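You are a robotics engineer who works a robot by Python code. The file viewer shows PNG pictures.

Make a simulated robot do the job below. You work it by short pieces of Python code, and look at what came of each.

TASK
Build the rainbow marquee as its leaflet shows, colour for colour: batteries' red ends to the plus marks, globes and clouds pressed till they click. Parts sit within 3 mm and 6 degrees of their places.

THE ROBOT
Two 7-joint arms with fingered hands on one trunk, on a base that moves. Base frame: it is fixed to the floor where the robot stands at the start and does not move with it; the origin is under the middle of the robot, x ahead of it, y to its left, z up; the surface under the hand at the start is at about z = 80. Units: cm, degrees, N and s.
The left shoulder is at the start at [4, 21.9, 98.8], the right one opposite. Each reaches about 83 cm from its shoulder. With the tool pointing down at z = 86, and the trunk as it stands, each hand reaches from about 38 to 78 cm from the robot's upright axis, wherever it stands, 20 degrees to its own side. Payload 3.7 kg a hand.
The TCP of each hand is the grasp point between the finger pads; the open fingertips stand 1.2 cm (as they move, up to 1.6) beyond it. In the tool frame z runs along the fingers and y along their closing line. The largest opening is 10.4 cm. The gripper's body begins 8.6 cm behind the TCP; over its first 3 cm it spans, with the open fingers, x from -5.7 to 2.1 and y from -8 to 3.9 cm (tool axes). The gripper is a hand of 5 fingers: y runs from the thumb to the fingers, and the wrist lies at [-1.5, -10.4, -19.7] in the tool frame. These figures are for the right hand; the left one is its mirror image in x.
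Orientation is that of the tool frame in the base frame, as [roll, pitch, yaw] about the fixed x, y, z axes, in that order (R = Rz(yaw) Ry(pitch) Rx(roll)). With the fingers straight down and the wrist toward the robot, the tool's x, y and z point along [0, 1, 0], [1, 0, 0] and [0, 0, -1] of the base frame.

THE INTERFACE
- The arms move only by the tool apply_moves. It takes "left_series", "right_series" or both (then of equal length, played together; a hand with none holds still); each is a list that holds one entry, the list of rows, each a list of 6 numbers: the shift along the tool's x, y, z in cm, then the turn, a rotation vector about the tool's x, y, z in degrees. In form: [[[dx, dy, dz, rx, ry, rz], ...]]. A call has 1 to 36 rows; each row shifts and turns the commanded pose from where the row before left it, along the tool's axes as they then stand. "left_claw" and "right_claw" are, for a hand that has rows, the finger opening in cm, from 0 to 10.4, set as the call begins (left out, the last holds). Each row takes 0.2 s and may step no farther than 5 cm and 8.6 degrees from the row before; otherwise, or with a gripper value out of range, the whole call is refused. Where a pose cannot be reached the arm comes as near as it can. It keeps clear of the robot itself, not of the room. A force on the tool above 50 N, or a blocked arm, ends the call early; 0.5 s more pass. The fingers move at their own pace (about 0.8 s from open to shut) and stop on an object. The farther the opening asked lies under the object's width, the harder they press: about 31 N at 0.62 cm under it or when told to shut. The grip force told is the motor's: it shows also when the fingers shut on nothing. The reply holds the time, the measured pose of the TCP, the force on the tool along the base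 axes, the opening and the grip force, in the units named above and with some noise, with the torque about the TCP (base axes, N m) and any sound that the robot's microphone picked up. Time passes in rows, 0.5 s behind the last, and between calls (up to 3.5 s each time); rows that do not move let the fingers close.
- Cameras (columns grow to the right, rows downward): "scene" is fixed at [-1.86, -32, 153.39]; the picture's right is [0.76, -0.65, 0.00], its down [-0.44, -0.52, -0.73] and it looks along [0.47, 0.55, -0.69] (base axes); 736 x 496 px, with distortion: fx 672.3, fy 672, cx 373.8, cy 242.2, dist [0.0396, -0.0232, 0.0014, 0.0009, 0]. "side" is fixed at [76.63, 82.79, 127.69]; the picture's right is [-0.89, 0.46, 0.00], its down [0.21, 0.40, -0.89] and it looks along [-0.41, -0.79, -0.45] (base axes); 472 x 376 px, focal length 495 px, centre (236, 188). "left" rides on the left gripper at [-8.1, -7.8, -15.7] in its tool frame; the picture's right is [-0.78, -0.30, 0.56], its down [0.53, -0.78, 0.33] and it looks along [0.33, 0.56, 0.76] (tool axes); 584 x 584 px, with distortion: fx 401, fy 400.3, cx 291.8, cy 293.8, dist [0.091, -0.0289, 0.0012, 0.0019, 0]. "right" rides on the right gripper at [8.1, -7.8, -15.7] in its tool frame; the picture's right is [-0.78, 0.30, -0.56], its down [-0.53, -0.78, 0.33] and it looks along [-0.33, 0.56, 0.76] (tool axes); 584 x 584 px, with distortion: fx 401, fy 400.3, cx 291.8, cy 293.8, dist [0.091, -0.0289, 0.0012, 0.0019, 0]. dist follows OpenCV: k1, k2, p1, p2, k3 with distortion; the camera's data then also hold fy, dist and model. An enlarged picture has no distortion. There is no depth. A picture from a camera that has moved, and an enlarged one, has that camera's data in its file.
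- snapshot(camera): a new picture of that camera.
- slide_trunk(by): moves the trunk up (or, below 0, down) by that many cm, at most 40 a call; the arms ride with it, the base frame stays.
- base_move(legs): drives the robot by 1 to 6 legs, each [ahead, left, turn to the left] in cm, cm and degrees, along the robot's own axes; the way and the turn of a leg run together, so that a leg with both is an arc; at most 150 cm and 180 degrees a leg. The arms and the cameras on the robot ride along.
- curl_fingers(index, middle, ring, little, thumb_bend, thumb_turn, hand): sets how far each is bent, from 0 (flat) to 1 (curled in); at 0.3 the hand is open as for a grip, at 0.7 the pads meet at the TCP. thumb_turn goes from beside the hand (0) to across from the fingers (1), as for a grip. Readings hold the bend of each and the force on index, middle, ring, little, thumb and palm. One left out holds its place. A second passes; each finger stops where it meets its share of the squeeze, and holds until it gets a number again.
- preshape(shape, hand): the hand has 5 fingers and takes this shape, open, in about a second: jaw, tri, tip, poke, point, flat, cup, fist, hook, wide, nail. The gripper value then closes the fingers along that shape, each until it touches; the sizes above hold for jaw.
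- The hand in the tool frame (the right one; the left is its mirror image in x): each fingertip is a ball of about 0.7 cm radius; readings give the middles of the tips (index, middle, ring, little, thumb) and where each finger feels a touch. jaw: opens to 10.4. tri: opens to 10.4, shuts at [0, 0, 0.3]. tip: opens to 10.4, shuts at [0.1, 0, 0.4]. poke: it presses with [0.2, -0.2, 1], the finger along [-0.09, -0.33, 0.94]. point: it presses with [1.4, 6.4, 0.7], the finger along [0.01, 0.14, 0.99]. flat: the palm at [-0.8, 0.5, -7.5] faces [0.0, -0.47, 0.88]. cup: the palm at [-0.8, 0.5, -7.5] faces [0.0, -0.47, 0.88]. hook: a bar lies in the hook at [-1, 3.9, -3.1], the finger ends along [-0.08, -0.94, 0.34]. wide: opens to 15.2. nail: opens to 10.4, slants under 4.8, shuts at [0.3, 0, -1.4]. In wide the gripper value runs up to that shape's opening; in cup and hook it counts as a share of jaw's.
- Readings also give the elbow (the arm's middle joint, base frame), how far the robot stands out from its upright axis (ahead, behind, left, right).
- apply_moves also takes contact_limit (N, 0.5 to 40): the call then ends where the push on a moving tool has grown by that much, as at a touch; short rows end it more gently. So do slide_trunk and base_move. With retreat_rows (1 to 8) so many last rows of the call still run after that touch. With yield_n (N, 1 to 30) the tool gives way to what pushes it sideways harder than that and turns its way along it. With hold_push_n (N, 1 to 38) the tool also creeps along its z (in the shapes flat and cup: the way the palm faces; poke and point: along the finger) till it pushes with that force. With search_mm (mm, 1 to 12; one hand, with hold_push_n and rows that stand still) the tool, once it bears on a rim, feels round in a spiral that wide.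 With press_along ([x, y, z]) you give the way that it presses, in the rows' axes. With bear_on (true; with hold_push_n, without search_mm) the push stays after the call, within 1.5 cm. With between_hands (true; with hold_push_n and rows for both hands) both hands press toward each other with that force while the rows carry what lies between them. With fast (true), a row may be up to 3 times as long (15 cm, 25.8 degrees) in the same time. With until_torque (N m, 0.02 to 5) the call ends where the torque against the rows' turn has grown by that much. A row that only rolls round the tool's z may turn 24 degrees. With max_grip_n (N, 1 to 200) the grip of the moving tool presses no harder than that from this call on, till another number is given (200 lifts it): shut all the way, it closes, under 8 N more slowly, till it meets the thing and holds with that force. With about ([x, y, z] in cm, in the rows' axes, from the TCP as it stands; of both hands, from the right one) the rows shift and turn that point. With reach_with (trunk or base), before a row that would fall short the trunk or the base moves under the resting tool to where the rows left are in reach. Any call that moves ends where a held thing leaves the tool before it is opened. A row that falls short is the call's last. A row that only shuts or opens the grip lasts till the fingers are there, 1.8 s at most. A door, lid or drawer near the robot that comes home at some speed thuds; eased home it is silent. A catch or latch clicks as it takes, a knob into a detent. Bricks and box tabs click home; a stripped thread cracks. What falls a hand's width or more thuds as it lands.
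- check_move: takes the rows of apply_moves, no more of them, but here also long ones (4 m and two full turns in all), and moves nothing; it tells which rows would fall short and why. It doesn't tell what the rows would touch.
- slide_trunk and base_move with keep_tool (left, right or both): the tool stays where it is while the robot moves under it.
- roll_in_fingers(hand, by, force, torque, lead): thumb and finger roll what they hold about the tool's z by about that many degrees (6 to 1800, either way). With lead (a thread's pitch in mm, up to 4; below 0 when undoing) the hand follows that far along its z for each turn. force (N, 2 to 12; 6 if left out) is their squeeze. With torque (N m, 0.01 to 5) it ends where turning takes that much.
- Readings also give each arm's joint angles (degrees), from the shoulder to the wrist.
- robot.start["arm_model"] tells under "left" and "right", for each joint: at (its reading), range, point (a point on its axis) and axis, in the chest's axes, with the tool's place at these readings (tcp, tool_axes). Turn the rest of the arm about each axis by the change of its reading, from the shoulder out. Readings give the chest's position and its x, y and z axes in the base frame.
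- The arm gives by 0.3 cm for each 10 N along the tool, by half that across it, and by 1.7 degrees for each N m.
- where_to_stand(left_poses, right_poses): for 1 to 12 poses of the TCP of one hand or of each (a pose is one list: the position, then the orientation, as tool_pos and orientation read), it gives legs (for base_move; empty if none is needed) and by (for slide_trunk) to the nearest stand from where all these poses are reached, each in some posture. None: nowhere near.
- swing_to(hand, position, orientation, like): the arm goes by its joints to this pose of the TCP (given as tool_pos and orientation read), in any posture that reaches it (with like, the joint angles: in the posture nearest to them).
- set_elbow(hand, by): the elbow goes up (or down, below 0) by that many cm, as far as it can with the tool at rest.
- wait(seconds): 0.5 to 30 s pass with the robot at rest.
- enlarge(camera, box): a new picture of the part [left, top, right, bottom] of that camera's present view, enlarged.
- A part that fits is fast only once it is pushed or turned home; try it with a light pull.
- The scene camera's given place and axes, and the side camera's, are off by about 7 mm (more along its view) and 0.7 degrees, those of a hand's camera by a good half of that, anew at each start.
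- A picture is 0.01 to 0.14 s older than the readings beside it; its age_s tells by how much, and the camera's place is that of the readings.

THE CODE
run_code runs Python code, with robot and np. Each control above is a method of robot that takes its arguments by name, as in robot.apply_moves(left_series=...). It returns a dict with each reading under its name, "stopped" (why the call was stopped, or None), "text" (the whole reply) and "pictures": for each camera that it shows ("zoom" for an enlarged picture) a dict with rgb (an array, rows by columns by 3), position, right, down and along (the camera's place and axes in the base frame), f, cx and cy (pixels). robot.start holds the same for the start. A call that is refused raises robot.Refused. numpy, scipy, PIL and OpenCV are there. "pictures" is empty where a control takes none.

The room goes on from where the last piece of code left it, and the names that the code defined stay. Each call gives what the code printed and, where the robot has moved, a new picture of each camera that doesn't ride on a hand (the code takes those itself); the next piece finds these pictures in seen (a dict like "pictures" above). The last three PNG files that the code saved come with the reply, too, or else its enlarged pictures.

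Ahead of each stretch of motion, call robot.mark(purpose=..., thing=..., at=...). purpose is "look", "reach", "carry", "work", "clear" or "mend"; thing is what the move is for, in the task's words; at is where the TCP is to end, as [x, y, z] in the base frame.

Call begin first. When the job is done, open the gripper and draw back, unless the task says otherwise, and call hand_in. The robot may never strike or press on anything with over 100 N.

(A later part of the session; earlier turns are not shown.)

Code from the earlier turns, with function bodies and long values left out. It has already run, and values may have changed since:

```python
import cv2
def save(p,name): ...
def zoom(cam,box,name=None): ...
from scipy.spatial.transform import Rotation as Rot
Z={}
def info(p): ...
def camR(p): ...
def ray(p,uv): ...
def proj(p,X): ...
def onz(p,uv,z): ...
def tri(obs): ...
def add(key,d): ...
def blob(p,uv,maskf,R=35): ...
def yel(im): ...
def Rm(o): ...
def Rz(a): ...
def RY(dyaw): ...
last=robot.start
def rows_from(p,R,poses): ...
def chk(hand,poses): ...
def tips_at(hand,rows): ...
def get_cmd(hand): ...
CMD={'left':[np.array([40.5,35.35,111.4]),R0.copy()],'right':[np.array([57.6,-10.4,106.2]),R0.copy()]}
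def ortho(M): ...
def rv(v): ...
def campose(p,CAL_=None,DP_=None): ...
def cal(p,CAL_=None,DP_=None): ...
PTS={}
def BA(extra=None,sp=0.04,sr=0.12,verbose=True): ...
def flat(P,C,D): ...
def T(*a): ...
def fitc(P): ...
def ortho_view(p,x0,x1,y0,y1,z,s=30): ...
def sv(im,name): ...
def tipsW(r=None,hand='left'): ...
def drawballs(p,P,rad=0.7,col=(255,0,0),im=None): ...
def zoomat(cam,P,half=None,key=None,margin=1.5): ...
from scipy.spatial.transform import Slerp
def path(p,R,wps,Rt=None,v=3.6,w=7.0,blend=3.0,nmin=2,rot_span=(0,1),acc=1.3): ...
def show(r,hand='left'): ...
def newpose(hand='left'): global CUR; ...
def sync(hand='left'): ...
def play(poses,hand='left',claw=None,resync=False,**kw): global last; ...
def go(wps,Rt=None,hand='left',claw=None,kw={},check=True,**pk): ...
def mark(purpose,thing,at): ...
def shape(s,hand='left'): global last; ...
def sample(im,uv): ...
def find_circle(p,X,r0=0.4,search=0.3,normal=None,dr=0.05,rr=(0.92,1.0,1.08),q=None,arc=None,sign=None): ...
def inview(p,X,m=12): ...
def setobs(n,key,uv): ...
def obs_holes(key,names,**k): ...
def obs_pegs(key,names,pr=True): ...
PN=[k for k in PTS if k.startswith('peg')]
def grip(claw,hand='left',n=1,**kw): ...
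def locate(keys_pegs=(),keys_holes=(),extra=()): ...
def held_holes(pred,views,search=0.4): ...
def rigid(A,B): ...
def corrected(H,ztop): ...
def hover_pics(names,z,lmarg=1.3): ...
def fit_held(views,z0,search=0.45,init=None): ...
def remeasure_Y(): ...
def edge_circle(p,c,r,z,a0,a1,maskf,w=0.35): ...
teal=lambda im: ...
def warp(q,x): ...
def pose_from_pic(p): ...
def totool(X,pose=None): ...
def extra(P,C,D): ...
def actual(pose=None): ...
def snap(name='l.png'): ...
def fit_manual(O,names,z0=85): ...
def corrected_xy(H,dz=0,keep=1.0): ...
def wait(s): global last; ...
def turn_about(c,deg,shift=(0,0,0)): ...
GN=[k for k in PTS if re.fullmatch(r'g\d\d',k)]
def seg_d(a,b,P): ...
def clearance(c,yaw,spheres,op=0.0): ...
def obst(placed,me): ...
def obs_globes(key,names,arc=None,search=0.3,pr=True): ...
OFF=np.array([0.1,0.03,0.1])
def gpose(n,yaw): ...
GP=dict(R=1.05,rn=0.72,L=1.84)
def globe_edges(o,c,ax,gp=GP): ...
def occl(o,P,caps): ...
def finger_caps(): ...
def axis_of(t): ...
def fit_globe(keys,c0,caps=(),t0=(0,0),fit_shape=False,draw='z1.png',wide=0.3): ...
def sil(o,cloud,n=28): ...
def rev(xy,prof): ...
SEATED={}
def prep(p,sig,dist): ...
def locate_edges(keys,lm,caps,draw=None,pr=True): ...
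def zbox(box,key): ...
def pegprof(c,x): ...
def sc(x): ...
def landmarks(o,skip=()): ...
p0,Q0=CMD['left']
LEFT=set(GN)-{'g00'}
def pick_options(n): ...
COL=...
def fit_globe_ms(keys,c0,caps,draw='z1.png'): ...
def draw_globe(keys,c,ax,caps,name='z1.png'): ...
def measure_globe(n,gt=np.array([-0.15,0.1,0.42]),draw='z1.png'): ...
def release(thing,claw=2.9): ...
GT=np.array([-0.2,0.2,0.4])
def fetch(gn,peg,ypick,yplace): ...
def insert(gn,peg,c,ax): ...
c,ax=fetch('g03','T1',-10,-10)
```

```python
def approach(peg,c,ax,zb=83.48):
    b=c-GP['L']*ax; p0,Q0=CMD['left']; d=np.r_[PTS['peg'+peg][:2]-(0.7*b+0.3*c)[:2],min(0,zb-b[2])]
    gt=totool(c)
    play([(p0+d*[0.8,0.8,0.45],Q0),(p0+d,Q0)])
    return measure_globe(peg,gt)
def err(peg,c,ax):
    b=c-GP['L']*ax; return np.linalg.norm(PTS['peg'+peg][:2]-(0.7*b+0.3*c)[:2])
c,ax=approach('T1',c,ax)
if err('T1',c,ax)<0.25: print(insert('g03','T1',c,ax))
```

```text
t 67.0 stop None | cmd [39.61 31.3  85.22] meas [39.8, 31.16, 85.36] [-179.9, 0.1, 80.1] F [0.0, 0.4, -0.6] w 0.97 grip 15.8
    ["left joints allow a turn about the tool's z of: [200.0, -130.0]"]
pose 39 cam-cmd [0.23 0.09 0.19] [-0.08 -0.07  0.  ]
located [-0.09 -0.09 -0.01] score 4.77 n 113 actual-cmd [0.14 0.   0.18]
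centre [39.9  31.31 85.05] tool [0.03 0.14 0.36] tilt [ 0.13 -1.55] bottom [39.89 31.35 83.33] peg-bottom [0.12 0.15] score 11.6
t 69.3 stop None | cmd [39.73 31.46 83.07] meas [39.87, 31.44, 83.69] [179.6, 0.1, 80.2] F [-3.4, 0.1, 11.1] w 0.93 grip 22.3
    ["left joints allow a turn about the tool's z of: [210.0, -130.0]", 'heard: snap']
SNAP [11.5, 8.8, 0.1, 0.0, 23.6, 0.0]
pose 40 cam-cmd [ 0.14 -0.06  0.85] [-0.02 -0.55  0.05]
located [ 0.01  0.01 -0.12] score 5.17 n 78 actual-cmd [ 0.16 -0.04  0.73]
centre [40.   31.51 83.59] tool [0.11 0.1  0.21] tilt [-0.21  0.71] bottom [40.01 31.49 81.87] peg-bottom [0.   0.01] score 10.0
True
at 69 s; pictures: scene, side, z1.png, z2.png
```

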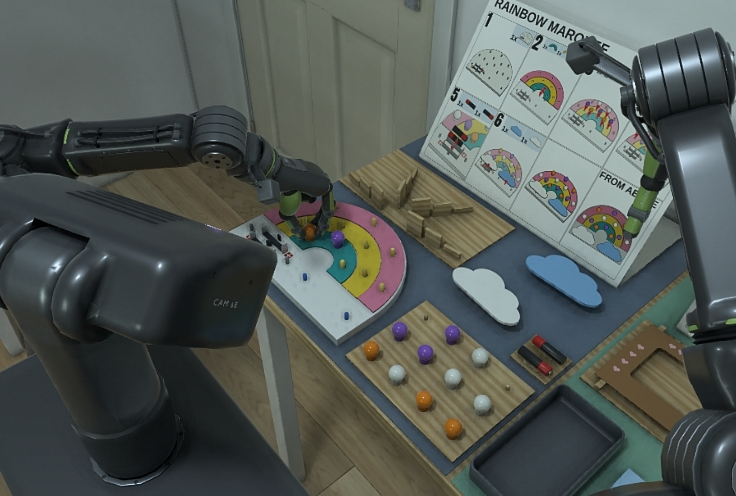

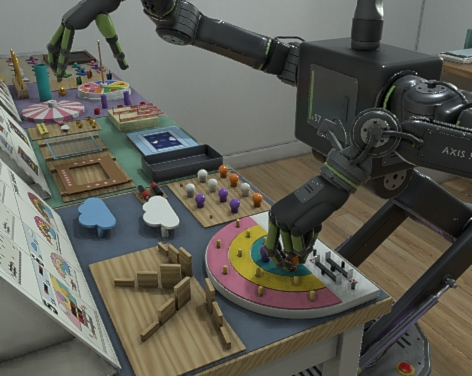

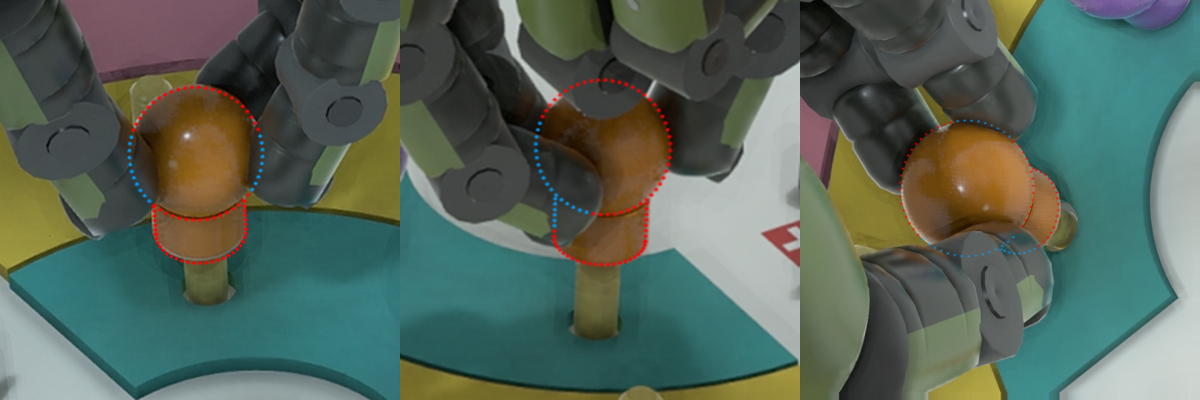

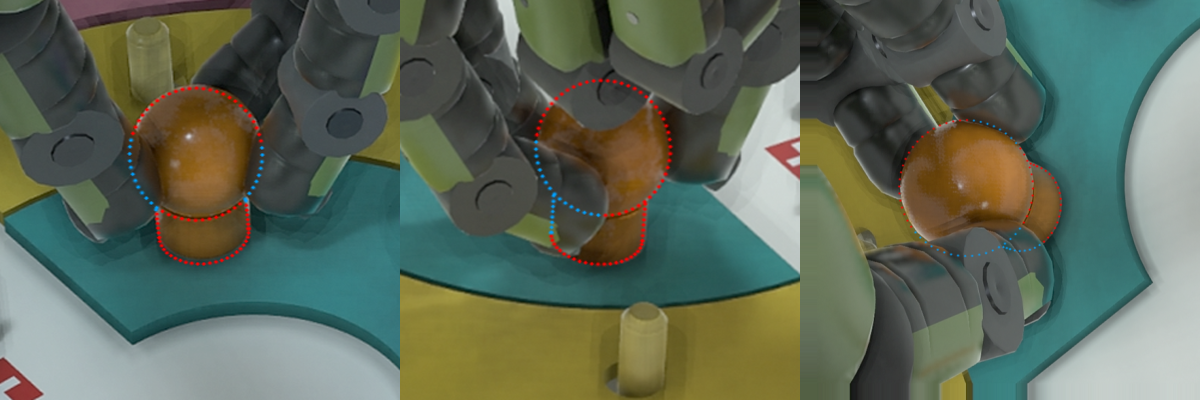

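```python
def release(thing,claw=2.9):
    p0,Q0=CMD['left']; up=max(0.1,min(0.8,actual()[0][2]-p0[2]-0.05))
    mark('clear',thing,p0+[0,0,4])
    r=play([(p0+[0,0,up*0.7],Q0),(p0+[0,0,up],Q0),(p0+[0,0,up],Q0)],claw=claw)
    assert r['left_width']>claw-0.7, 'fingers not open'
OFFB=np.array([0.12,0.05,0.17]); GT=np.array([-0.1,0.17,0.4])
def corr(peg,c,ax):
    b=c-GP['L']*ax; off=actual()[0]-CMD['left'][0]
    d=np.r_[PTS['peg'+peg][:2]-(0.7*b+0.3*c)[:2],0]+0.55*(off-OFFB)*[1,1,0]
    return d,b[2]-0.55*(off-OFFB)[2]
def approach(peg,c,ax,zb=83.42):
    d,bz=corr(peg,c,ax); p0,Q0=CMD['left']; d[2]=min(0,zb-bz); gt=totool(c)
    play([(p0+d*[0.8,0.8,0.45],Q0),(p0+d,Q0)])
    return measure_globe(peg,gt)
def insert(gn,peg,c,ax):
    d,bz=corr(peg,c,ax); p0,Q0=CMD['left']; p1=p0+d; D=bz-81.9; gt=totool(c)
    mark('work',COL[gn]+' globe',p1-[0,0,D+0.2])
    ds=[max(0.05,D-1.55),D-1.25,D-0.9,D-0.5]+list(np.arange(D-0.15,D+0.85,0.22))
    r=play([(p1-[0,0,x],Q0) for x in ds],contact_limit=11)
    ok='snap' in r['text']; print('SNAP' if ok else 'NO SNAP',r['left_finger forces'])
    c,ax=measure_globe(peg,gt-[0,0,0.1],draw='z2.png')
    if ok and abs(c[2]-83.62)<0.12: SEATED[peg]=np.r_[PTS['peg'+peg][:2],83.62]; return True
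    return False
def place(gn,peg,c,ax):
    tilt=np.degrees(np.arccos(ax[2])); assert tilt<7,'tilted'
    if np.linalg.norm(corr(peg,c,ax)[0])>0.28 or err(peg,c,ax)>0.33: c,ax=approach(peg,c,ax)
    assert err(peg,c,ax)<0.33
    return insert(gn,peg,c,ax)
def reach_ok(gn,yaw):
    g=gpose(gn,yaw); p0=CMD['left'][0]
    return 'every row is in reach' in chk('left',path(*CMD['left'],[np.r_[p0[:2],89.0],np.r_[g[:2],88.0],g],RY(yaw),blend=[2.6,2.8],rot_span=(0.12,0.85),v=4.0))['text']
print(pick_options('g10'),[reach_ok('g10',y) for y in (-15,-10)])
if reach_ok('g10',-10) and pick_options('g10')[-10]>0.4:
    release('orange globe')
    c,ax=fetch('g10','Y1',-10,-10)
    print(place('g10','Y1',c,ax))
```

```text
{-45: 0.84, -30: 1.13, -15: 0.66, -10: 0.57, -5: 0.51, 0: 0.49, 10: 0.57} [True, True]
t 70.3 stop None | cmd [39.73 31.46 83.75] meas [39.83, 31.41, 83.84] [179.9, 0.1, 80.1] F [-0.7, -0.6, 0.6] w 2.93 grip 0.1
    ["left joints allow a turn about the tool's z of: [200.0, -130.0]"]
t 73.5 stop None | cmd [38.17  9.26 82.6 ] meas [38.25, 9.37, 82.53] [179.9, 0.0, 80.1] F [1.0, -0.7, -0.3] w 2.85 grip 0.1
    ["left joints allow a turn about the tool's z of: [240.0, -130.0]"]
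t 74.6 stop None | cmd [38.17  9.26 82.6 ] meas [38.24, 9.37, 82.54] [179.9, 0.0, 80.1] F [0.2, -0.3, -0.1] w 1.41 grip 5.5
    ["left joints allow a turn about the tool's z of: [240.0, -130.0]"]
   tips [[-0.88, 1.31, 0.41], [0.9, 1.21, 0.43], [0.03, -1.67, 0.33]] [2.2, 1.3, 0.0, 0.0, 3.7, 0.0]
t 78.0 stop None | cmd [41.19 34.92 85.72] meas [41.41, 34.83, 85.88] [179.9, 0.1, 80.1] F [0.4, 0.9, 0.3] w 1.04 grip 21.8
    ["left joints allow a turn about the tool's z of: [190.0, -150.0]"]
    [[-0.83, 1.38, 0.48], [0.9, 0.94, 0.27], [-0.06, -1.47, 0.29]] [18.6, 15.3, 0.1, 0.0, 20.5, 0.1]
pose 44 cam-cmd [ 0.2  -0.    0.12] [-0.09 -0.1  -0.01]
located [0.   0.11 0.06] score 5.51 n 94 actual-cmd [0.21 0.11 0.17]
centre [41.57 34.82 85.45] tool [-0.18  0.2   0.45] tilt [ 1.12 -2.32] bottom [41.54 34.89 83.73] peg-bottom [-0.09 -0.07] score 11.1
t 80.3 stop None | cmd [41.14 34.9  83.16] meas [41.3, 35.15, 83.9] [179.6, -0.1, 80.2] F [2.2, 4.0, 9.8] w 1.1 grip 22.2
    ["left joints allow a turn about the tool's z of: [190.0, -150.0]", 'heard: snap']
SNAP [17.5, 4.1, 0.1, 0.0, 18.8, 0.0]
pose 45 cam-cmd [0.13 0.2  0.64] [-0.   -0.47  0.22]
located [0.03 0.01 0.04] score 5.34 n 97 actual-cmd [0.16 0.22 0.68]
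centre [41.41 34.8  83.58] tool [-0.29  0.17  0.27] tilt [-0.32 -0.72] bottom [41.42 34.83 81.86] peg-bottom [ 0.02 -0.  ] score 10.7
True
at 80 s; pictures: scene, side, z1.png, z2.png
```

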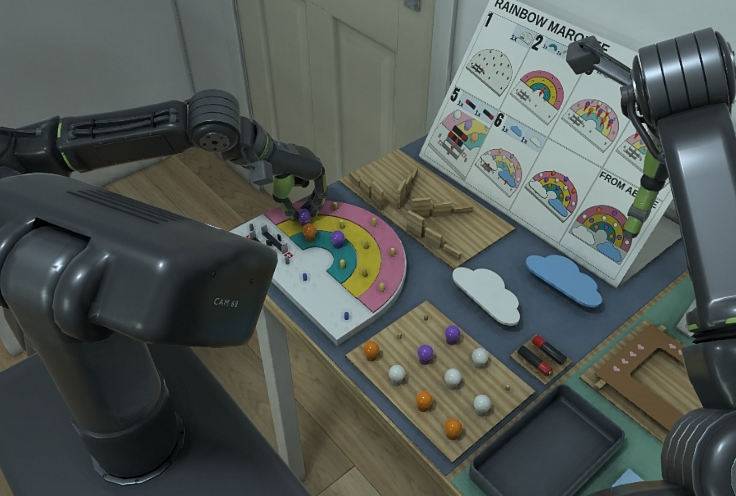

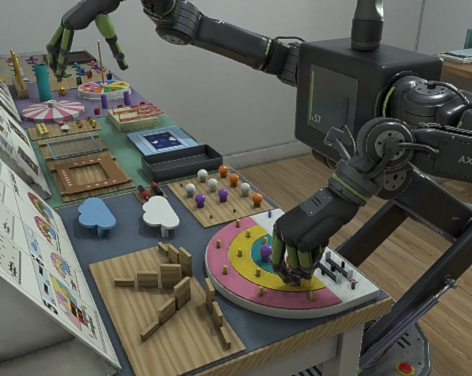

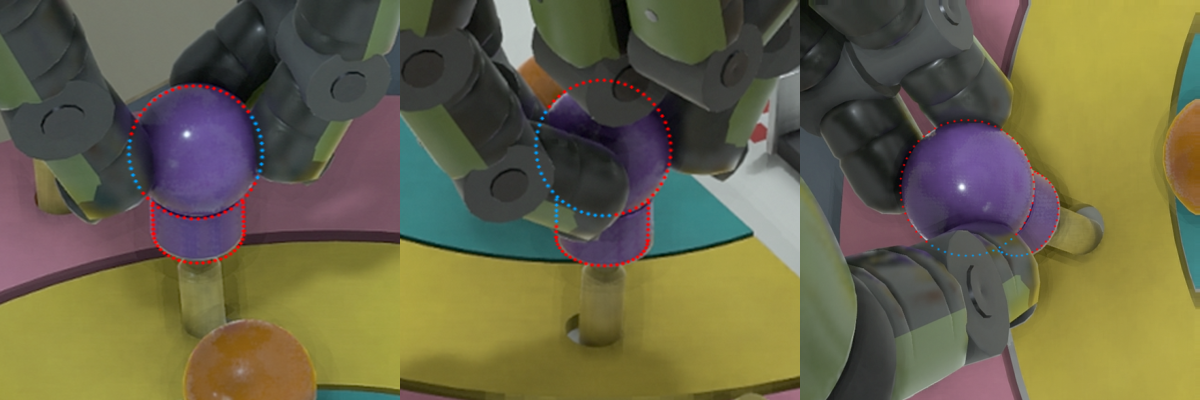

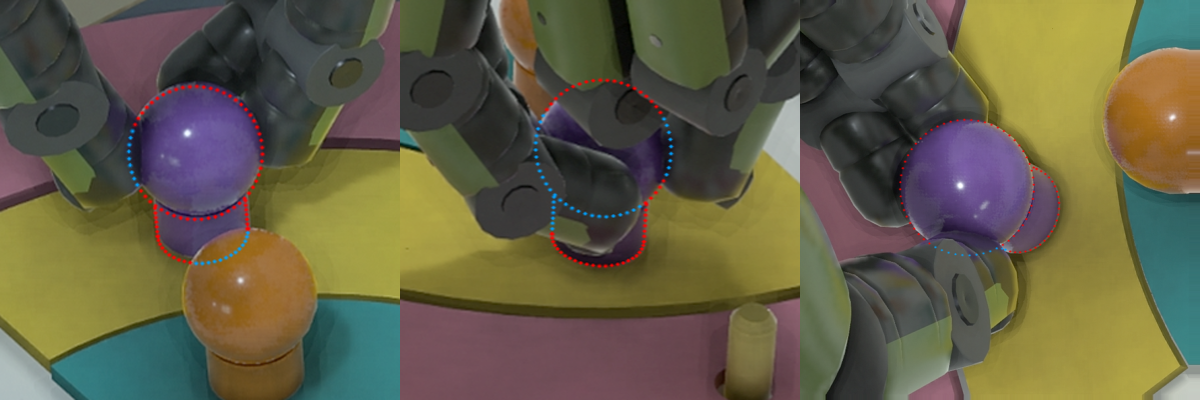

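```python
def gpose(n,yaw):
    u=np.array([np.cos(np.radians(yaw)),np.sin(np.radians(yaw)),0]); w=np.array([-u[1],u[0],0])
    return PTS[n]+[0,0,0.55]-0.15*u-0.05*w-OFF
GT=np.array([-0.03,0.15,0.4]); GRIPN=18
def fetch(gn,peg,ypick,yplace):
    thing=COL[gn]+' globe'; g=gpose(gn,ypick); p0=CMD['left'][0].copy()
    mark('reach',thing,g)
    r=go([np.r_[p0[:2],89.0],np.r_[g[:2],88.0],g],RY(ypick),blend=[2.6,2.8],rot_span=(0.12,0.85),v=4.0)
    assert not r['stopped'] and np.linalg.norm(r['left_ft_force'])<3
    r=grip(0,max_grip_n=8)
    assert 0.7<r['left_width']<1.9 and min(r['left_finger forces'][0],r['left_finger forces'][1],r['left_finger forces'][4])>0.3,'bad grip'
    LEFT.discard(gn)
    h=np.r_[(PTS['peg'+peg]-RY(yplace)@GT-OFFB)[:2],85.68]
    mark('carry',thing,h-[0,0,1.8])
    r=go([np.r_[g[:2],88.6],np.r_[h[:2],88.6],h],RY(yplace),blend=[3.0,1.6],rot_span=(0.15,0.85),kw=dict(max_grip_n=GRIPN),claw=0,v=4.0)
    print('   ',np.array(r['left_fingertips'])[[0,1,4]].tolist(),r['left_finger forces'])
    return measure_globe(peg,GT)
def place_options(peg): return {y:round(float(clearance(np.r_[PTS['peg'+peg][:2],83.62],y,[np.r_[PTS['peg'+n][:2],83.62,1.05] if n in SEATED else np.r_[PTS['peg'+n][:2],82.88,0.34] for n in [k[3:] for k in PN] if n!=peg],0.35)),2) for y in (-30,-20,-15,-10,-5,0,5,10,20)}
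print(pick_options('g20'),[(y,reach_ok('g20',y)) for y in (-45,-40,-35,-30,-20,-15,-10)],place_options('T3'))
print(pick_options('g23'),[(y,reach_ok('g23',y)) for y in (-45,-30,-15)])
```

```text
{-45: 0.84, -30: 1.32, -15: 1.75, -10: 1.98, -5: 2.25, 0: 2.53, 10: 3.11} [(-45, True), (-40, True), (-35, False), (-30, False), (-20, False), (-15, False), (-10, False)] {-30: 0.57, -20: 0.91, -15: 1.08, -10: 1.1, -5: 1.05, 0: 1.06, 5: 1.1, 10: 0.87, 20: 0.26}
{-45: 0.83, -30: -0.0, -15: -0.45, -10: -0.43, -5: -0.31, 0: -0.12, 10: -0.43} [(-45, True), (-30, True), (-15, True)]
at 80 s; pictures: scene, side
```

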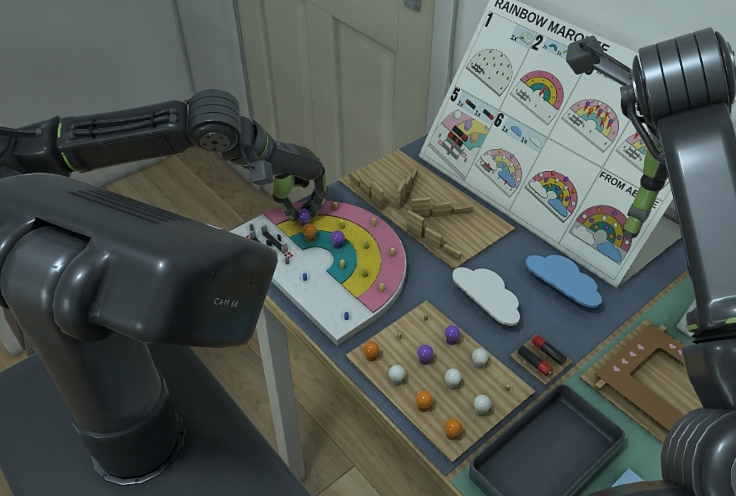

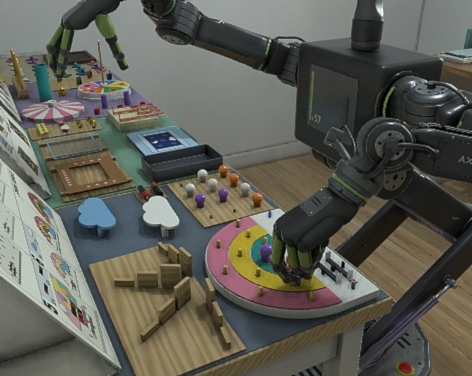

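```python
release('purple globe')
c,ax=fetch('g20','T3',-47,-15)
print(place('g20','T3',c,ax))
```

```text
t 81.3 stop None | cmd [41.14 34.9  83.8 ] meas [41.07, 34.79, 83.95] [180.0, 0.1, 80.1] F [0.4, 0.0, -0.2] w 3.02 grip 0.0
    ["left joints allow a turn about the tool's z of: [190.0, -140.0]"]
t 84.0 stop None | cmd [33.15  9.27 82.63] meas [33.25, 9.26, 82.91] [180.0, 0.1, 43.2] F [-0.4, -0.8, 0.8] w 3.09 grip 0.1
    ["left joints allow a turn about the tool's z of: [220.0, -10.0]"]
t 86.3 stop None | cmd [33.15  9.27 82.63] meas [33.13, 9.21, 82.93] [179.8, 0.1, 43.2] F [-0.6, -1.4, 4.0] w 0.87 grip 5.8
    ["left joints allow a turn about the tool's z of: [220.0, -10.0]"]
   tips [[-0.9, 1.17, 0.55], [0.8, 1.22, 0.35], [0.05, -1.46, 0.48]] [4.9, 3.2, 0.1, 0.1, 6.5, 0.0]
t 88.7 stop None | cmd [39.75 23.55 85.68] meas [39.88, 23.67, 86.5] [179.3, -0.2, 75.2] F [-1.0, 2.8, 14.4] w 0.39 grip 4.6
    ["left joints allow a turn about the tool's z of: [210.0, -140.0]"]
    [[-0.72, 0.51, 0.3], [0.83, 1.0, 0.38], [0.01, -0.62, 0.18]] [6.2, 8.2, 0.0, 0.0, 12.8, 0.1]
pose 49 cam-cmd [ 0.15 -0.01  0.82] [ 0.01 -0.78  0.23]
located [-0.06  0.03  0.05] score 4.1 n 79 actual-cmd [0.09 0.02 0.88]
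centre [40.26 23.16 86.42] tool [-0.29  0.51  0.15] tilt [ 7.07 -7.17] bottom [40.05 23.37 84.72] peg-bottom [-0.05  0.16] score 5.2
Traceback (most recent call last):
  File "code72", line 4, in <module>
    print(place('g20','T3',c,ax))
          ~~~~~^^^^^^^^^^^^^^^^^
  File "code70", line 26, in place
    tilt=np.degrees(np.arccos(ax[2])); assert tilt<7,'tilted'
                                              ^^^^^^
AssertionError: tilted
at 89 s; pictures: scene, side, z1.png
```

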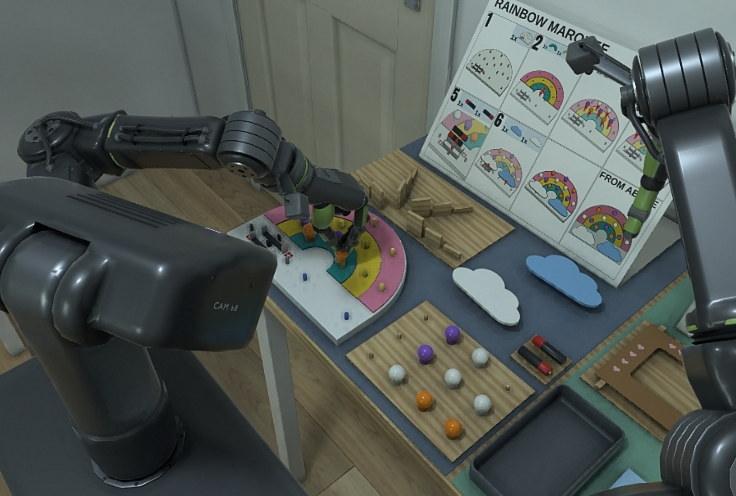

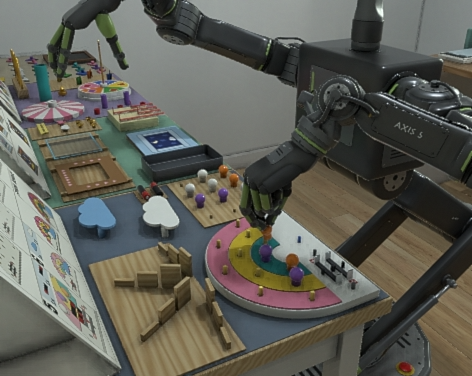

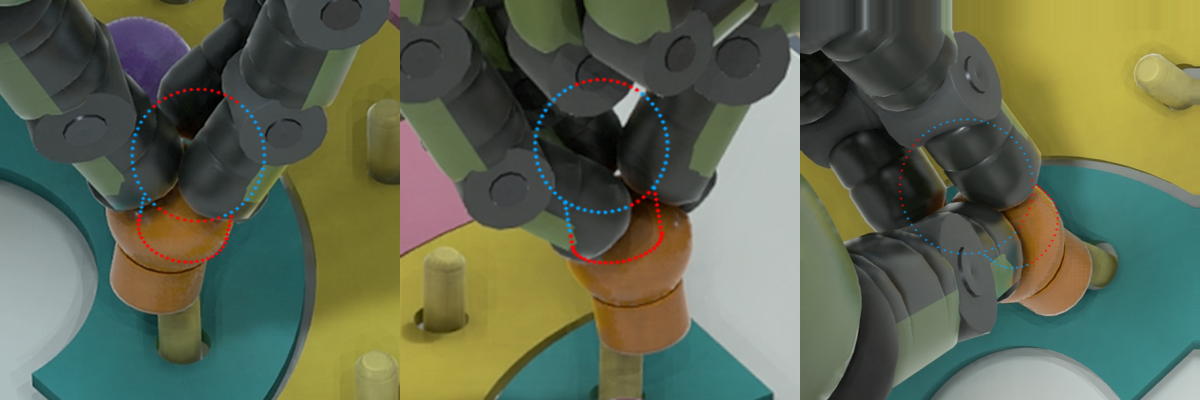

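```python
c0=np.r_[PTS['pegT3'][:2]+[-0.1,0],84.85]
for cam in ('scene','side','left'): zoomat(cam,c0-[0,0,0.8],margin=3.0,key=cam+'_g')
caps=finger_caps()+[(v,v,1.05) for v in SEATED.values()]; keys=['scene_g','side_g','left_g']
c,ax,t,_,s=fit_globe_ms(keys,c0,caps); draw_globe(keys,c,ax,caps)
b=c-GP['L']*ax; print('centre',c,'tool',totool(c),'tilt',t,'bottom',b,'peg',PTS['pegT3'],'score',round(s,1))
print(last['text'])
sv(np.clip((Z['left_g']['rgb']/255)**0.7*255,0,255).astype(np.uint8),'z2.png'); sv(np.clip((Z['scene_g']['rgb']/255)**0.7*255,0,255).astype(np.uint8),'z3.png')
```

```text
centre [40.05 23.67 84.94] tool [0.15 0.15 1.62] tilt [ 9.56 -6.17] bottom [39.76 23.86 83.25] peg [40.01 23.53 82.36] score 11.6
time_s: 88.7
left_tool_pos: [39.88, 23.67, 86.5]
left_orientation: [179.3, -0.2, 75.2]
left_ft_force: [-1.0, 2.8, 14.4]
left_wrist_torque: [0.06, -0.02, -0.01]
left_width: 0.39
left_grip_force: 4.6
left_shape: tri
left_bend: [0.71, 0.68, 1.0, 1.0, 0.69, 1.0]
left_finger forces: [6.2, 8.2, 0.0, 0.0, 12.8, 0.1]
left_fingertips: [[-0.72, 0.51, 0.3], [0.83, 1.0, 0.38], [2.55, -0.58, -6.38], [3.61, -0.4, -7.0], [0.01, -0.62, 0.18]]
left_touch: [[-0.49, 0.59, 1.01], [0.46, 0.73, 1.14], -, -, [0.27, -0.6, 0.78]]
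left_joint angles: [86.7, 73.1, -68.0, 133.9, 75.1, -78.1, 46.7]
left_elbow: [14.85, 51.5, 98.67]
right_tool_pos: [57.53, -10.44, 106.03]
right_orientation: [-179.9, 0.1, 90.0]
right_ft_force: [1.1, 0.1, -0.7]
right_wrist_torque: [0.01, 0.01, 0.0]
right_width: 10.37
right_grip_force: 0.0
right_shape: jaw
right_bend: [0.3, 0.3, 0.3, 0.3, 0.3, 0.97]
right_finger forces: [0.0, 0.0, 0.0, 0.0, 0.0, 0.1]
right_fingertips: [[0.62, 5.81, 0.32], [-1.11, 5.9, 0.33], [-2.78, 5.9, 0.03], [-4.31, 5.75, -1.94], [0.05, -5.89, 0.15]]
right_joint angles: [110.8, 20.7, -69.1, 70.5, -109.5, 98.7, -134.4]
right_elbow: [32.48, -31.3, 109.88]
left joints allow a turn about the tool's z of: [210.0, -140.0]
trunk travel left (down, up): [-22.2, 24.9]
robot x, y, heading: [-0.32, -0.35, 0.2]
stands out: [65.2, 43.0, 58.7, 39.0]
chest position: [0.09, 0.08, 98.41]
chest axes: [[1.0, 0.0002, 0.0002], [-0.0002, 1.0, -0.0005], [-0.0002, 0.0005, 1.0]]
at 89 s; pictures: z1.png, z2.png, z3.png
```

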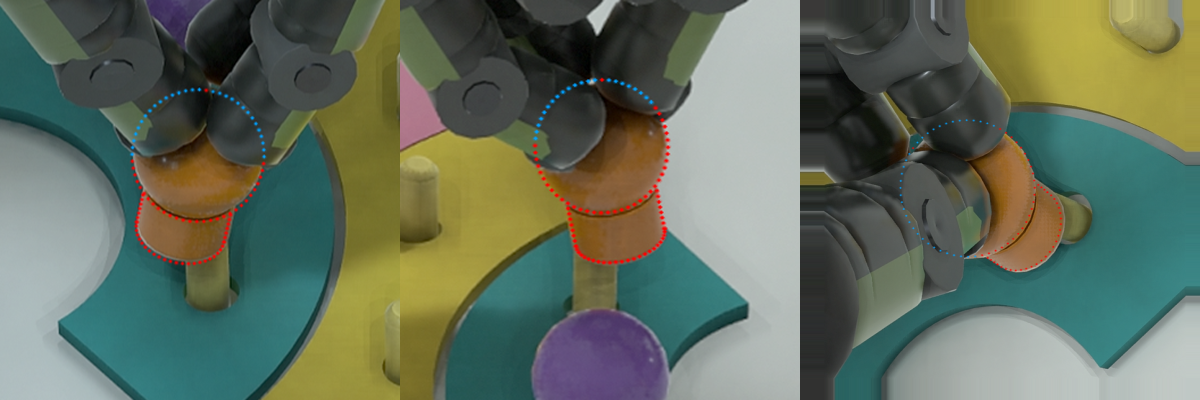

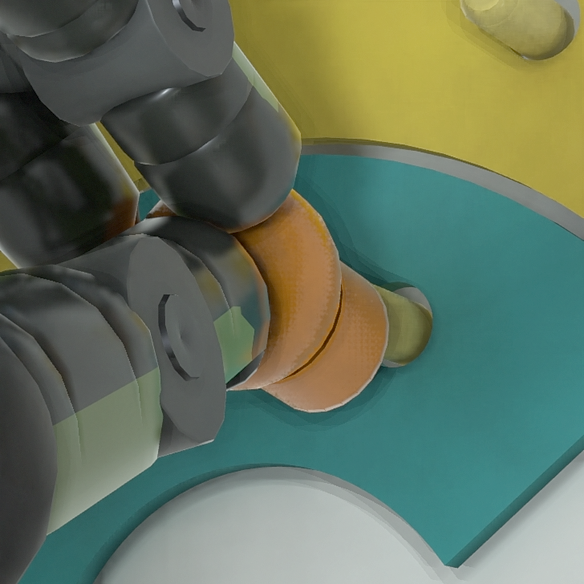

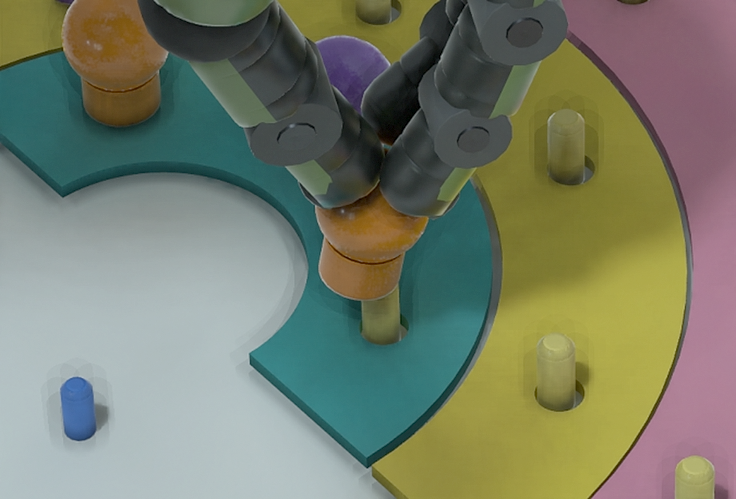

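```python
def swing(cen,w,shift,n=3):
    p0,Q0=CMD['left']; cc=cen-(actual()[0]-p0); out=[]
    for i in range(1,n+1):
        R=rv(np.array(w)*i/n); out.append((R@(p0-cc)+cc+np.array(shift)*min(1,1.5*i/n),R@Q0))
    return out
poses=swing(c,(-4.5,-4.5,0),(0,-0.03,0.28),4); print(chk('left',poses)['text'][:30])
mark('mend','orange globe',poses[-1][0])
r=play(poses)
print(np.array(r['left_fingertips'])[[0,1,4]].tolist(),r['left_finger forces'],r.get('left_touch'))
def remeasure(c0):
    snap(None); zbox([270,200,584,514],'lw'); locate_edges(['lw'],landmarks,finger_caps()+[(c0,c0-[0,0,1.4],1.15)])
    for cam in ('scene','side','left'): zoomat(cam,c0-[0,0,0.8],margin=3.3,key=cam+'_g')
    caps=finger_caps()+[(v,v,1.05) for v in SEATED.values()]; keys=['scene_g','side_g','left_g']
    best=max((fit_globe_ms(keys,c0+[0,0,dz],caps) for dz in (0,-0.5,-1.0)),key=lambda o:o[4])
    c,ax,t,_,s=best; draw_globe(keys,c,ax,caps)
    b=c-GP['L']*ax; print('centre',c,'tool',totool(c),'tilt',t,'bottom',b,'score',round(s,1)); return c,ax
c,ax=remeasure(c)
```

```text
every row is in reach
left fin
t 90.0 stop None | cmd [39.62 23.65 85.94] meas [39.63, 23.71, 86.47] [174.1, 3.0, 74.7] F [-1.0, 2.3, 8.9] w 0.75 grip 4.6
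    ["left joints allow a turn about the tool's z of: [220.0, -120.0]"]
[[-0.78, 0.48, 0.17], [0.93, 1.05, 0.24], [-0.01, -0.84, 0.16]] [0.3, 3.8, 0.0, 0.0, 7.1, 0.1] [[-0.59, 0.57, 1.06], [0.47, 0.7, 1.12], None, None, [0.04, -0.57, 0.68]]
pose 50 cam-cmd [0.12 0.13 0.53] [ 0.02 -0.47 -0.16]
located [-0.07  0.03 -0.05] score 4.04 n 73 actual-cmd [0.05 0.16 0.48]
centre [39.9  23.77 84.88] tool [0.11 0.07 1.55] tilt [ 3.93 -3.23] bottom [39.78 23.87 83.17] score 12.1
at 90 s; pictures: scene, side, z1.png
```

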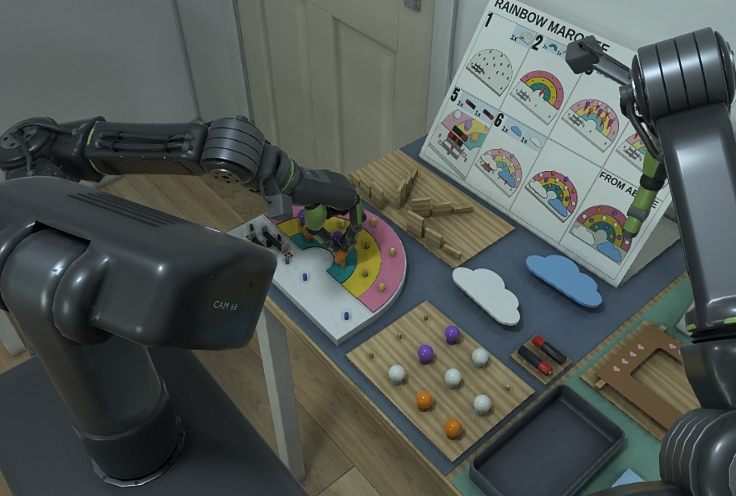

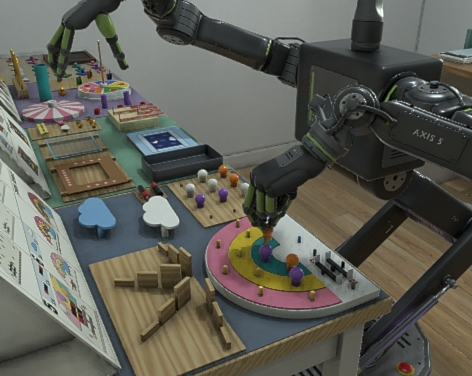

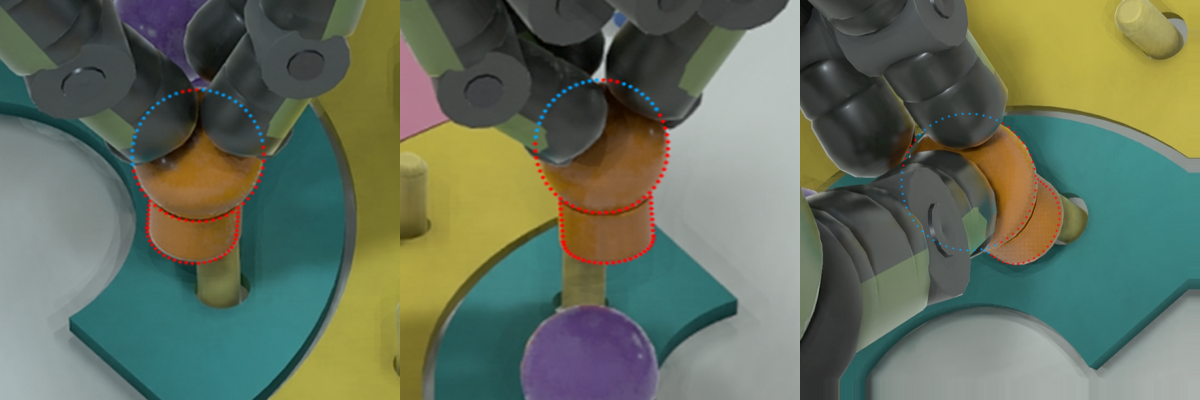

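```python
poses=swing(c,(-1.5,-1.5,0),(0.14,-0.17,0.1),4); print(chk('left',poses)['text'][:30])
mark('mend','orange globe',poses[-1][0])
r=play(poses+[poses[-1]]*2)
print(np.array(r['left_fingertips'])[[0,1,4]].tolist(),r['left_finger forces'],r.get('left_touch'),[l for l in r['text'].split('\n') if 'mean' in l])
c,ax=remeasure(c)
```

```text
every row is in reach
left fin
t 91.1 stop stopped in row 4 (left hand): the held thing left the tool; the commanded pose is now the measured one | cmd [39.74 23.54 86.1 ] meas [39.68, 23.69, 86.05] [173.7, 3.9, 74.6] F [-0.8, -0.2, 0.1] w 0.0 grip 14.3
    ["left joints allow a turn about the tool's z of: [220.0, -120.0]", 'stopped in row 4 (left hand): the held thing left the tool; the commanded pose is now the measured one']
[[-0.9, 0.39, 0.46], [0.93, 0.36, 0.5], [-0.02, -0.57, 0.39]] [0.1, 0.0, 0.0, 0.2, 0.1, 0.1] None []
pose 51 cam-cmd [ 0.09 -0.02 -0.03] [-0.08  0.05 -0.01]
located [-0.04  0.09 -0.08] score 3.78 n 78 actual-cmd [ 0.04  0.06 -0.1 ]
centre [40.04 23.54 83.69] tool [0.16 0.01 2.32] tilt [0.88 1.21] bottom [40.01 23.51 81.97] score 13.0
at 91 s; pictures: scene, side, z1.png
```

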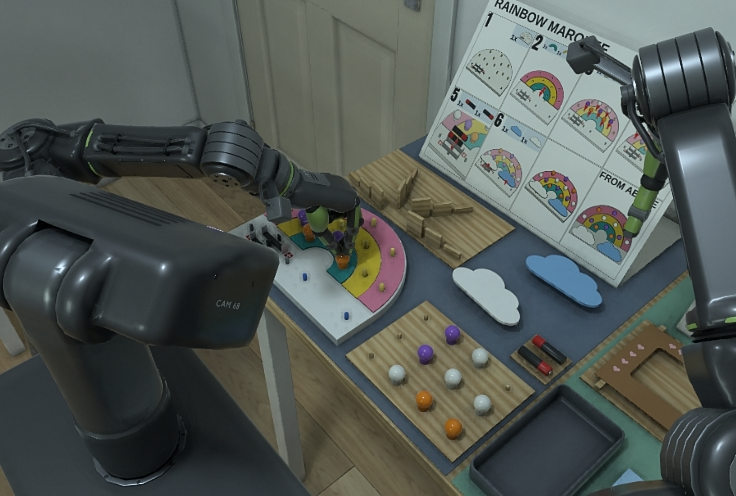

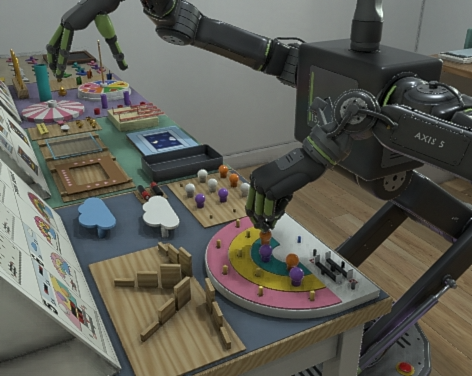

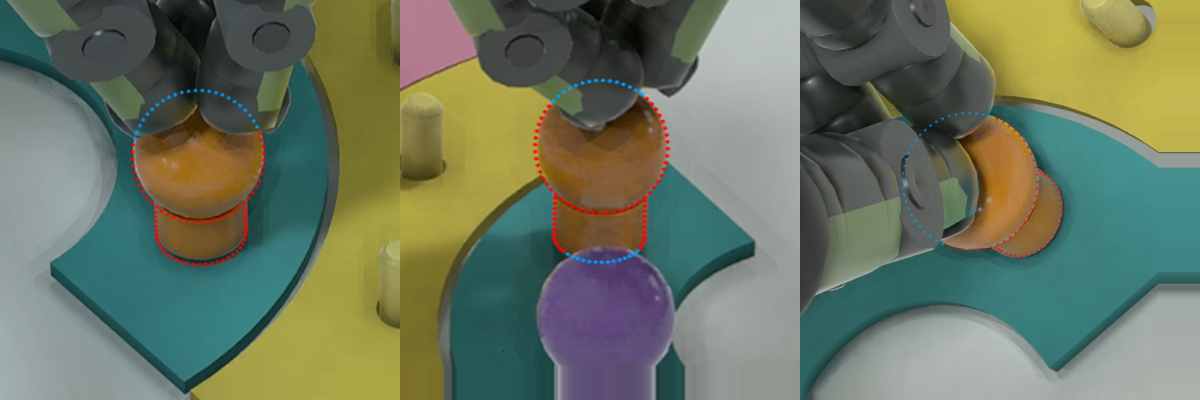

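```python
Q1=RY(-15); top=np.r_[PTS['pegT3'][:2],83.7]-Q1@np.array([0,0.05,1.9])-[0.08,0.05,0.1]
p0,Q0=CMD['left']; sl=Slerp([0,1],Rot.from_matrix([Q0,Q1]))
poses=[((p0+top)/2+[0,0,0.22],sl(0.55).as_matrix()),(top+[0,0,0.3],Q1)]+[(top-[0,0,d],Q1) for d in (0.0,0.25,0.5,0.75,1.0)]
mark('work','orange globe',top-[0,0,0.3])
r=play(poses,contact_limit=11)
print(np.array(r['left_fingertips'])[[0,1,4]].tolist(),r['left_finger forces'])
c,ax=remeasure(np.r_[PTS['pegT3'][:2],83.9])
```

```text
t 93.3 stop stopped in row 7 (left hand): the force on the tool changed by as much as was asked; the commanded pose now lies on the row's line, as far along as the tool got | cmd [39.87 23.5  85.2 ] meas [39.92, 23.34, 85.44] [179.4, 0.0, 75.0] F [2.3, -1.5, 0.7] w 0.0 grip 18.0
    ["left joints allow a turn about the tool's z of: [210.0, -120.0]", 'heard: snap', "stopped in row 7 (left hand): the force on the tool changed by as much as was asked; the commanded pose now lies on the row's line, as far along as the tool got"]
[[-0.77, 0.3, 0.42], [1.25, -0.12, 0.13], [0.03, 0.38, -0.1]] [0.0, 0.0, 0.1, 0.0, 0.0, 0.1]
pose 52 cam-cmd [ 0.07 -0.17  0.15] [-0.22 -0.63 -0.14]
located [0.06 0.06 0.02] score 3.88 n 73 actual-cmd [ 0.14 -0.11  0.17]
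centre [40.04 23.55 83.64] tool [ 0.16 -0.03  1.73] tilt [1.69 1.39] bottom [39.99 23.5  81.92] score 12.6
at 93 s; pictures: scene, side, z1.png
```

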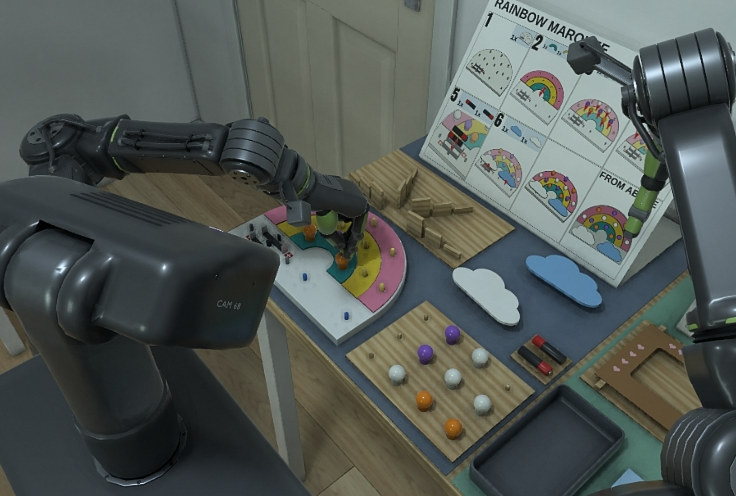

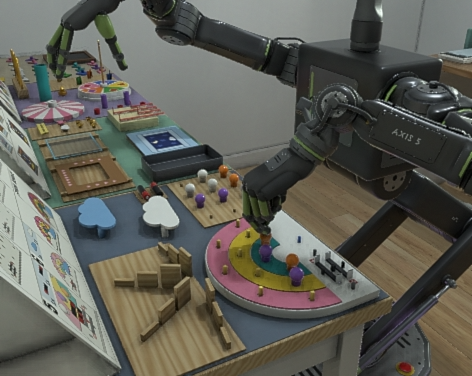

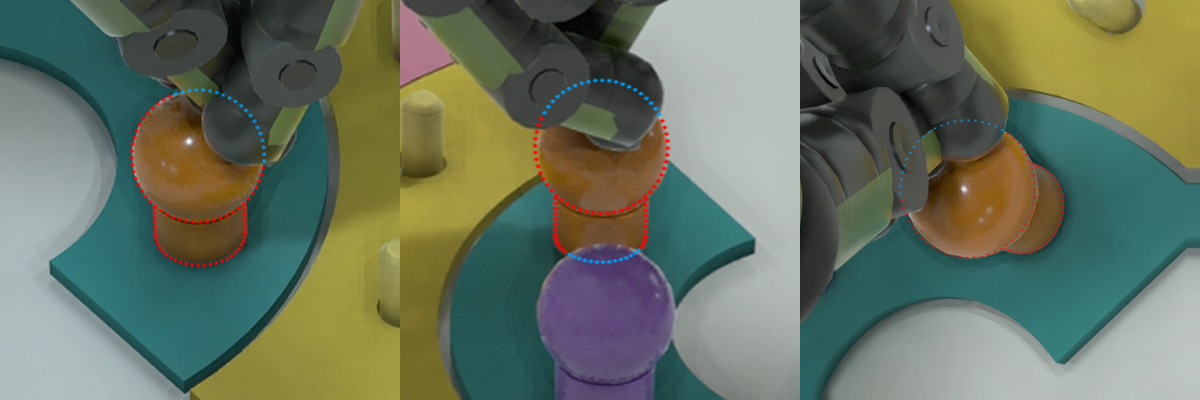

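```python
SEATED['T3']=np.r_[PTS['pegT3'][:2],83.62]
GP0=np.array([0.05,0.15,0.38]); GT=np.array([-0.03,0.15,0.33]); GRIPN=16
def gpose(n,yaw): return PTS[n]-RY(yaw)@GP0-OFF
def tray_marks(o):
    out=[]
    for n in LEFT:
        P,N,W=globe_edges(o,PTS[n],np.array([0,0,1.])); m=W[:60]>0.5; out.append((n,P[:60][m],N[:60][m]))
    return out
def at_globe(gn):
    snap(None); zbox([240,170,584,514],'lw'); locate_edges(['lw'],tray_marks,finger_caps(),draw='z3.png')
    gt=totool(PTS[gn]); print('globe in tool',gt); return gt
def reach_globe(gn,ypick):
    thing=COL[gn]+' globe'; g=gpose(gn,ypick); p0=CMD['left'][0].copy()
    mark('reach',thing,g)
    r=go([np.r_[p0[:2],89.0],np.r_[g[:2],88.0],g],RY(ypick),blend=[2.6,2.8],rot_span=(0.12,0.85),v=4.0,claw=2.9)
    assert not r['stopped'] and np.linalg.norm(r['left_ft_force'])<3
    return at_globe(gn)
def take_globe(gn,gt):
    e=gt-GP0
    if abs(e[2])>0.13 or np.abs(e[:2]).max()>0.27:
        p0,Q0=CMD['left']; play([(p0+Q0@e,Q0)]); gt=at_globe(gn); e=gt-GP0
        assert -0.22<e[2]<0.15 and np.abs(e[:2]).max()<0.3
    r=grip(0,max_grip_n=8); ff=r['left_finger forces']; print(r.get('left_touch'))
    assert 1.0<r['left_width']<1.9 and min(ff[0],ff[1],ff[4])>0.3 and r['left_ft_force'][2]<2.5,'bad grip'
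    LEFT.discard(gn)
def carry_globe(gn,peg,yplace):
    g=CMD['left'][0]; h=np.r_[(PTS['peg'+peg]-RY(yplace)@GT-OFFB)[:2],85.75]
    mark('carry',COL[gn]+' globe',h-[0,0,1.9])
    r=go([np.r_[g[:2],88.6],np.r_[h[:2],88.6],h],RY(yplace),blend=[3.0,1.6],rot_span=(0.15,0.85),kw=dict(max_grip_n=GRIPN),claw=0,v=4.0)
    print('   ',np.array(r['left_fingertips'])[[0,1,4]].tolist(),r['left_finger forces'])
    assert r['left_width']>0.75 and np.linalg.norm(r['left_ft_force'])<3
    return measure_globe(peg,GT)
print(pick_options('g02'),place_options('Y2'),reach_ok('g02',-10))
gt=reach_globe('g02',-10); print(last['left_fingertips'])
```

```text
{-45: 1.72, -30: 1.11, -15: 0.65, -10: 0.55, -5: 0.49, 0: 0.47, 10: 0.55} {-30: 0.86, -20: 0.75, -15: 0.8, -10: 0.92, -5: 0.94, 0: 1.01, 5: 0.82, 10: 0.61, 20: 0.22} True
t 96.5 stop None | cmd [43.13 -0.84 82.45] meas [42.96, -0.96, 82.74] [-179.9, -0.2, 79.9] F [0.3, -1.0, -0.3] w 2.77 grip 0.0
    ["left joints allow a turn about the tool's z of: [190.0, -130.0]"]
pose 53 cam-cmd [-0.01  0.03  0.21] [ 0.27 -0.02 -0.1 ]
located [-0.09 -0.01 -0.06] score 6.69 n 149 actual-cmd [-0.11  0.02  0.15]
globe in tool [0.09 0.35 0.43]
[[-0.92, 2.18, 0.46], [0.9, 2.21, 0.43], [2.54, -0.67, -5.54], [3.55, -0.87, -6.17], [0.01, -2.28, 0.25]]
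at 97 s; pictures: scene, side, z3.png
```

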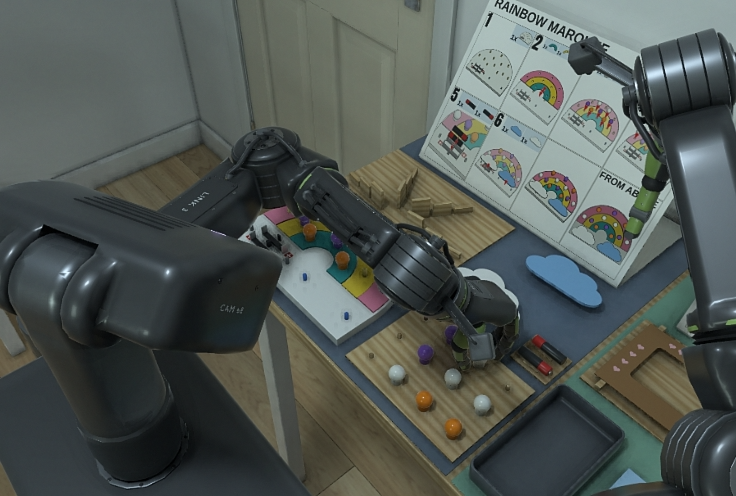

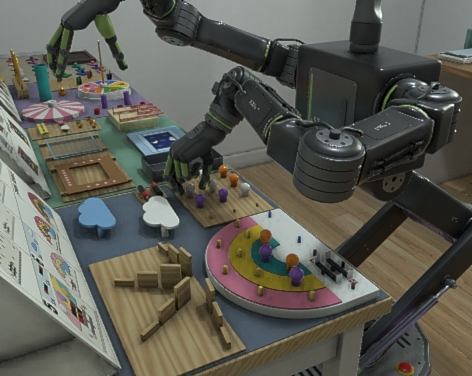

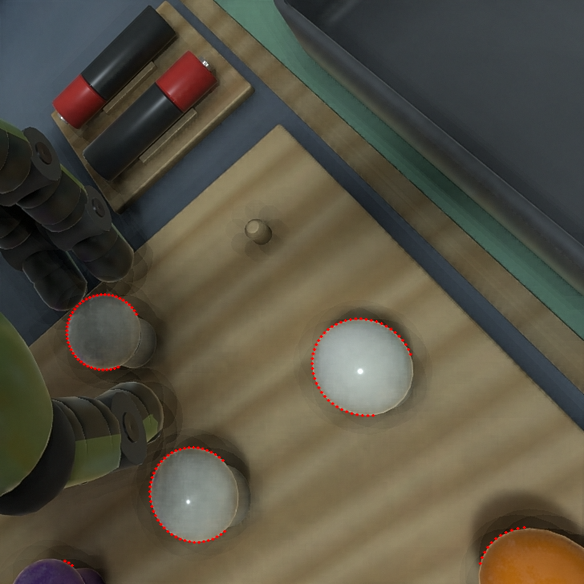

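```python
take_globe('g02',gt)
c,ax=carry_globe('g02','Y2',-5)
```

```text
t 97.6 stop None | cmd [43.13 -0.84 82.45] meas [42.96, -0.95, 82.73] [-179.9, -0.3, 79.9] F [0.4, -0.4, -0.1] w 1.47 grip 7.8
    ["left joints allow a turn about the tool's z of: [190.0, -130.0]"]
   tips [[-0.99, 1.18, 0.41], [0.81, 1.38, 0.42], [0.04, -1.46, 0.32]] [3.1, 2.8, 0.0, 0.0, 5.7, 0.0]
[[-0.58, 0.85, 0.46], [0.62, 0.97, 0.39], None, None, [-0.06, -0.85, 0.26]]
t 101.4 stop None | cmd [45.1  30.44 85.75] meas [45.04, 30.37, 85.62] [180.0, -0.2, 84.9] F [-0.4, 0.3, -0.4] w 1.19 grip 15.9
    ["left joints allow a turn about the tool's z of: [200.0, -150.0]"]
    [[-0.99, 1.18, 0.41], [0.78, 1.26, 0.4], [-0.01, -1.34, 0.27]] [7.9, 7.6, 0.0, 0.0, 14.0, 0.0]
pose 55 cam-cmd [-0.2  -0.08  0.04] [ 0.31 -0.04 -0.11]
located [ 0.16 -0.04 -0.05] score 5.19 n 164 actual-cmd [-0.04 -0.12 -0.02]
centre [45.39 30.52 85.26] tool [0.23 0.3  0.48] tilt [0.57 3.57] bottom [45.37 30.42 83.54] peg-bottom [0.   0.03] score 10.7
at 101 s; pictures: scene, side, z1.png
```

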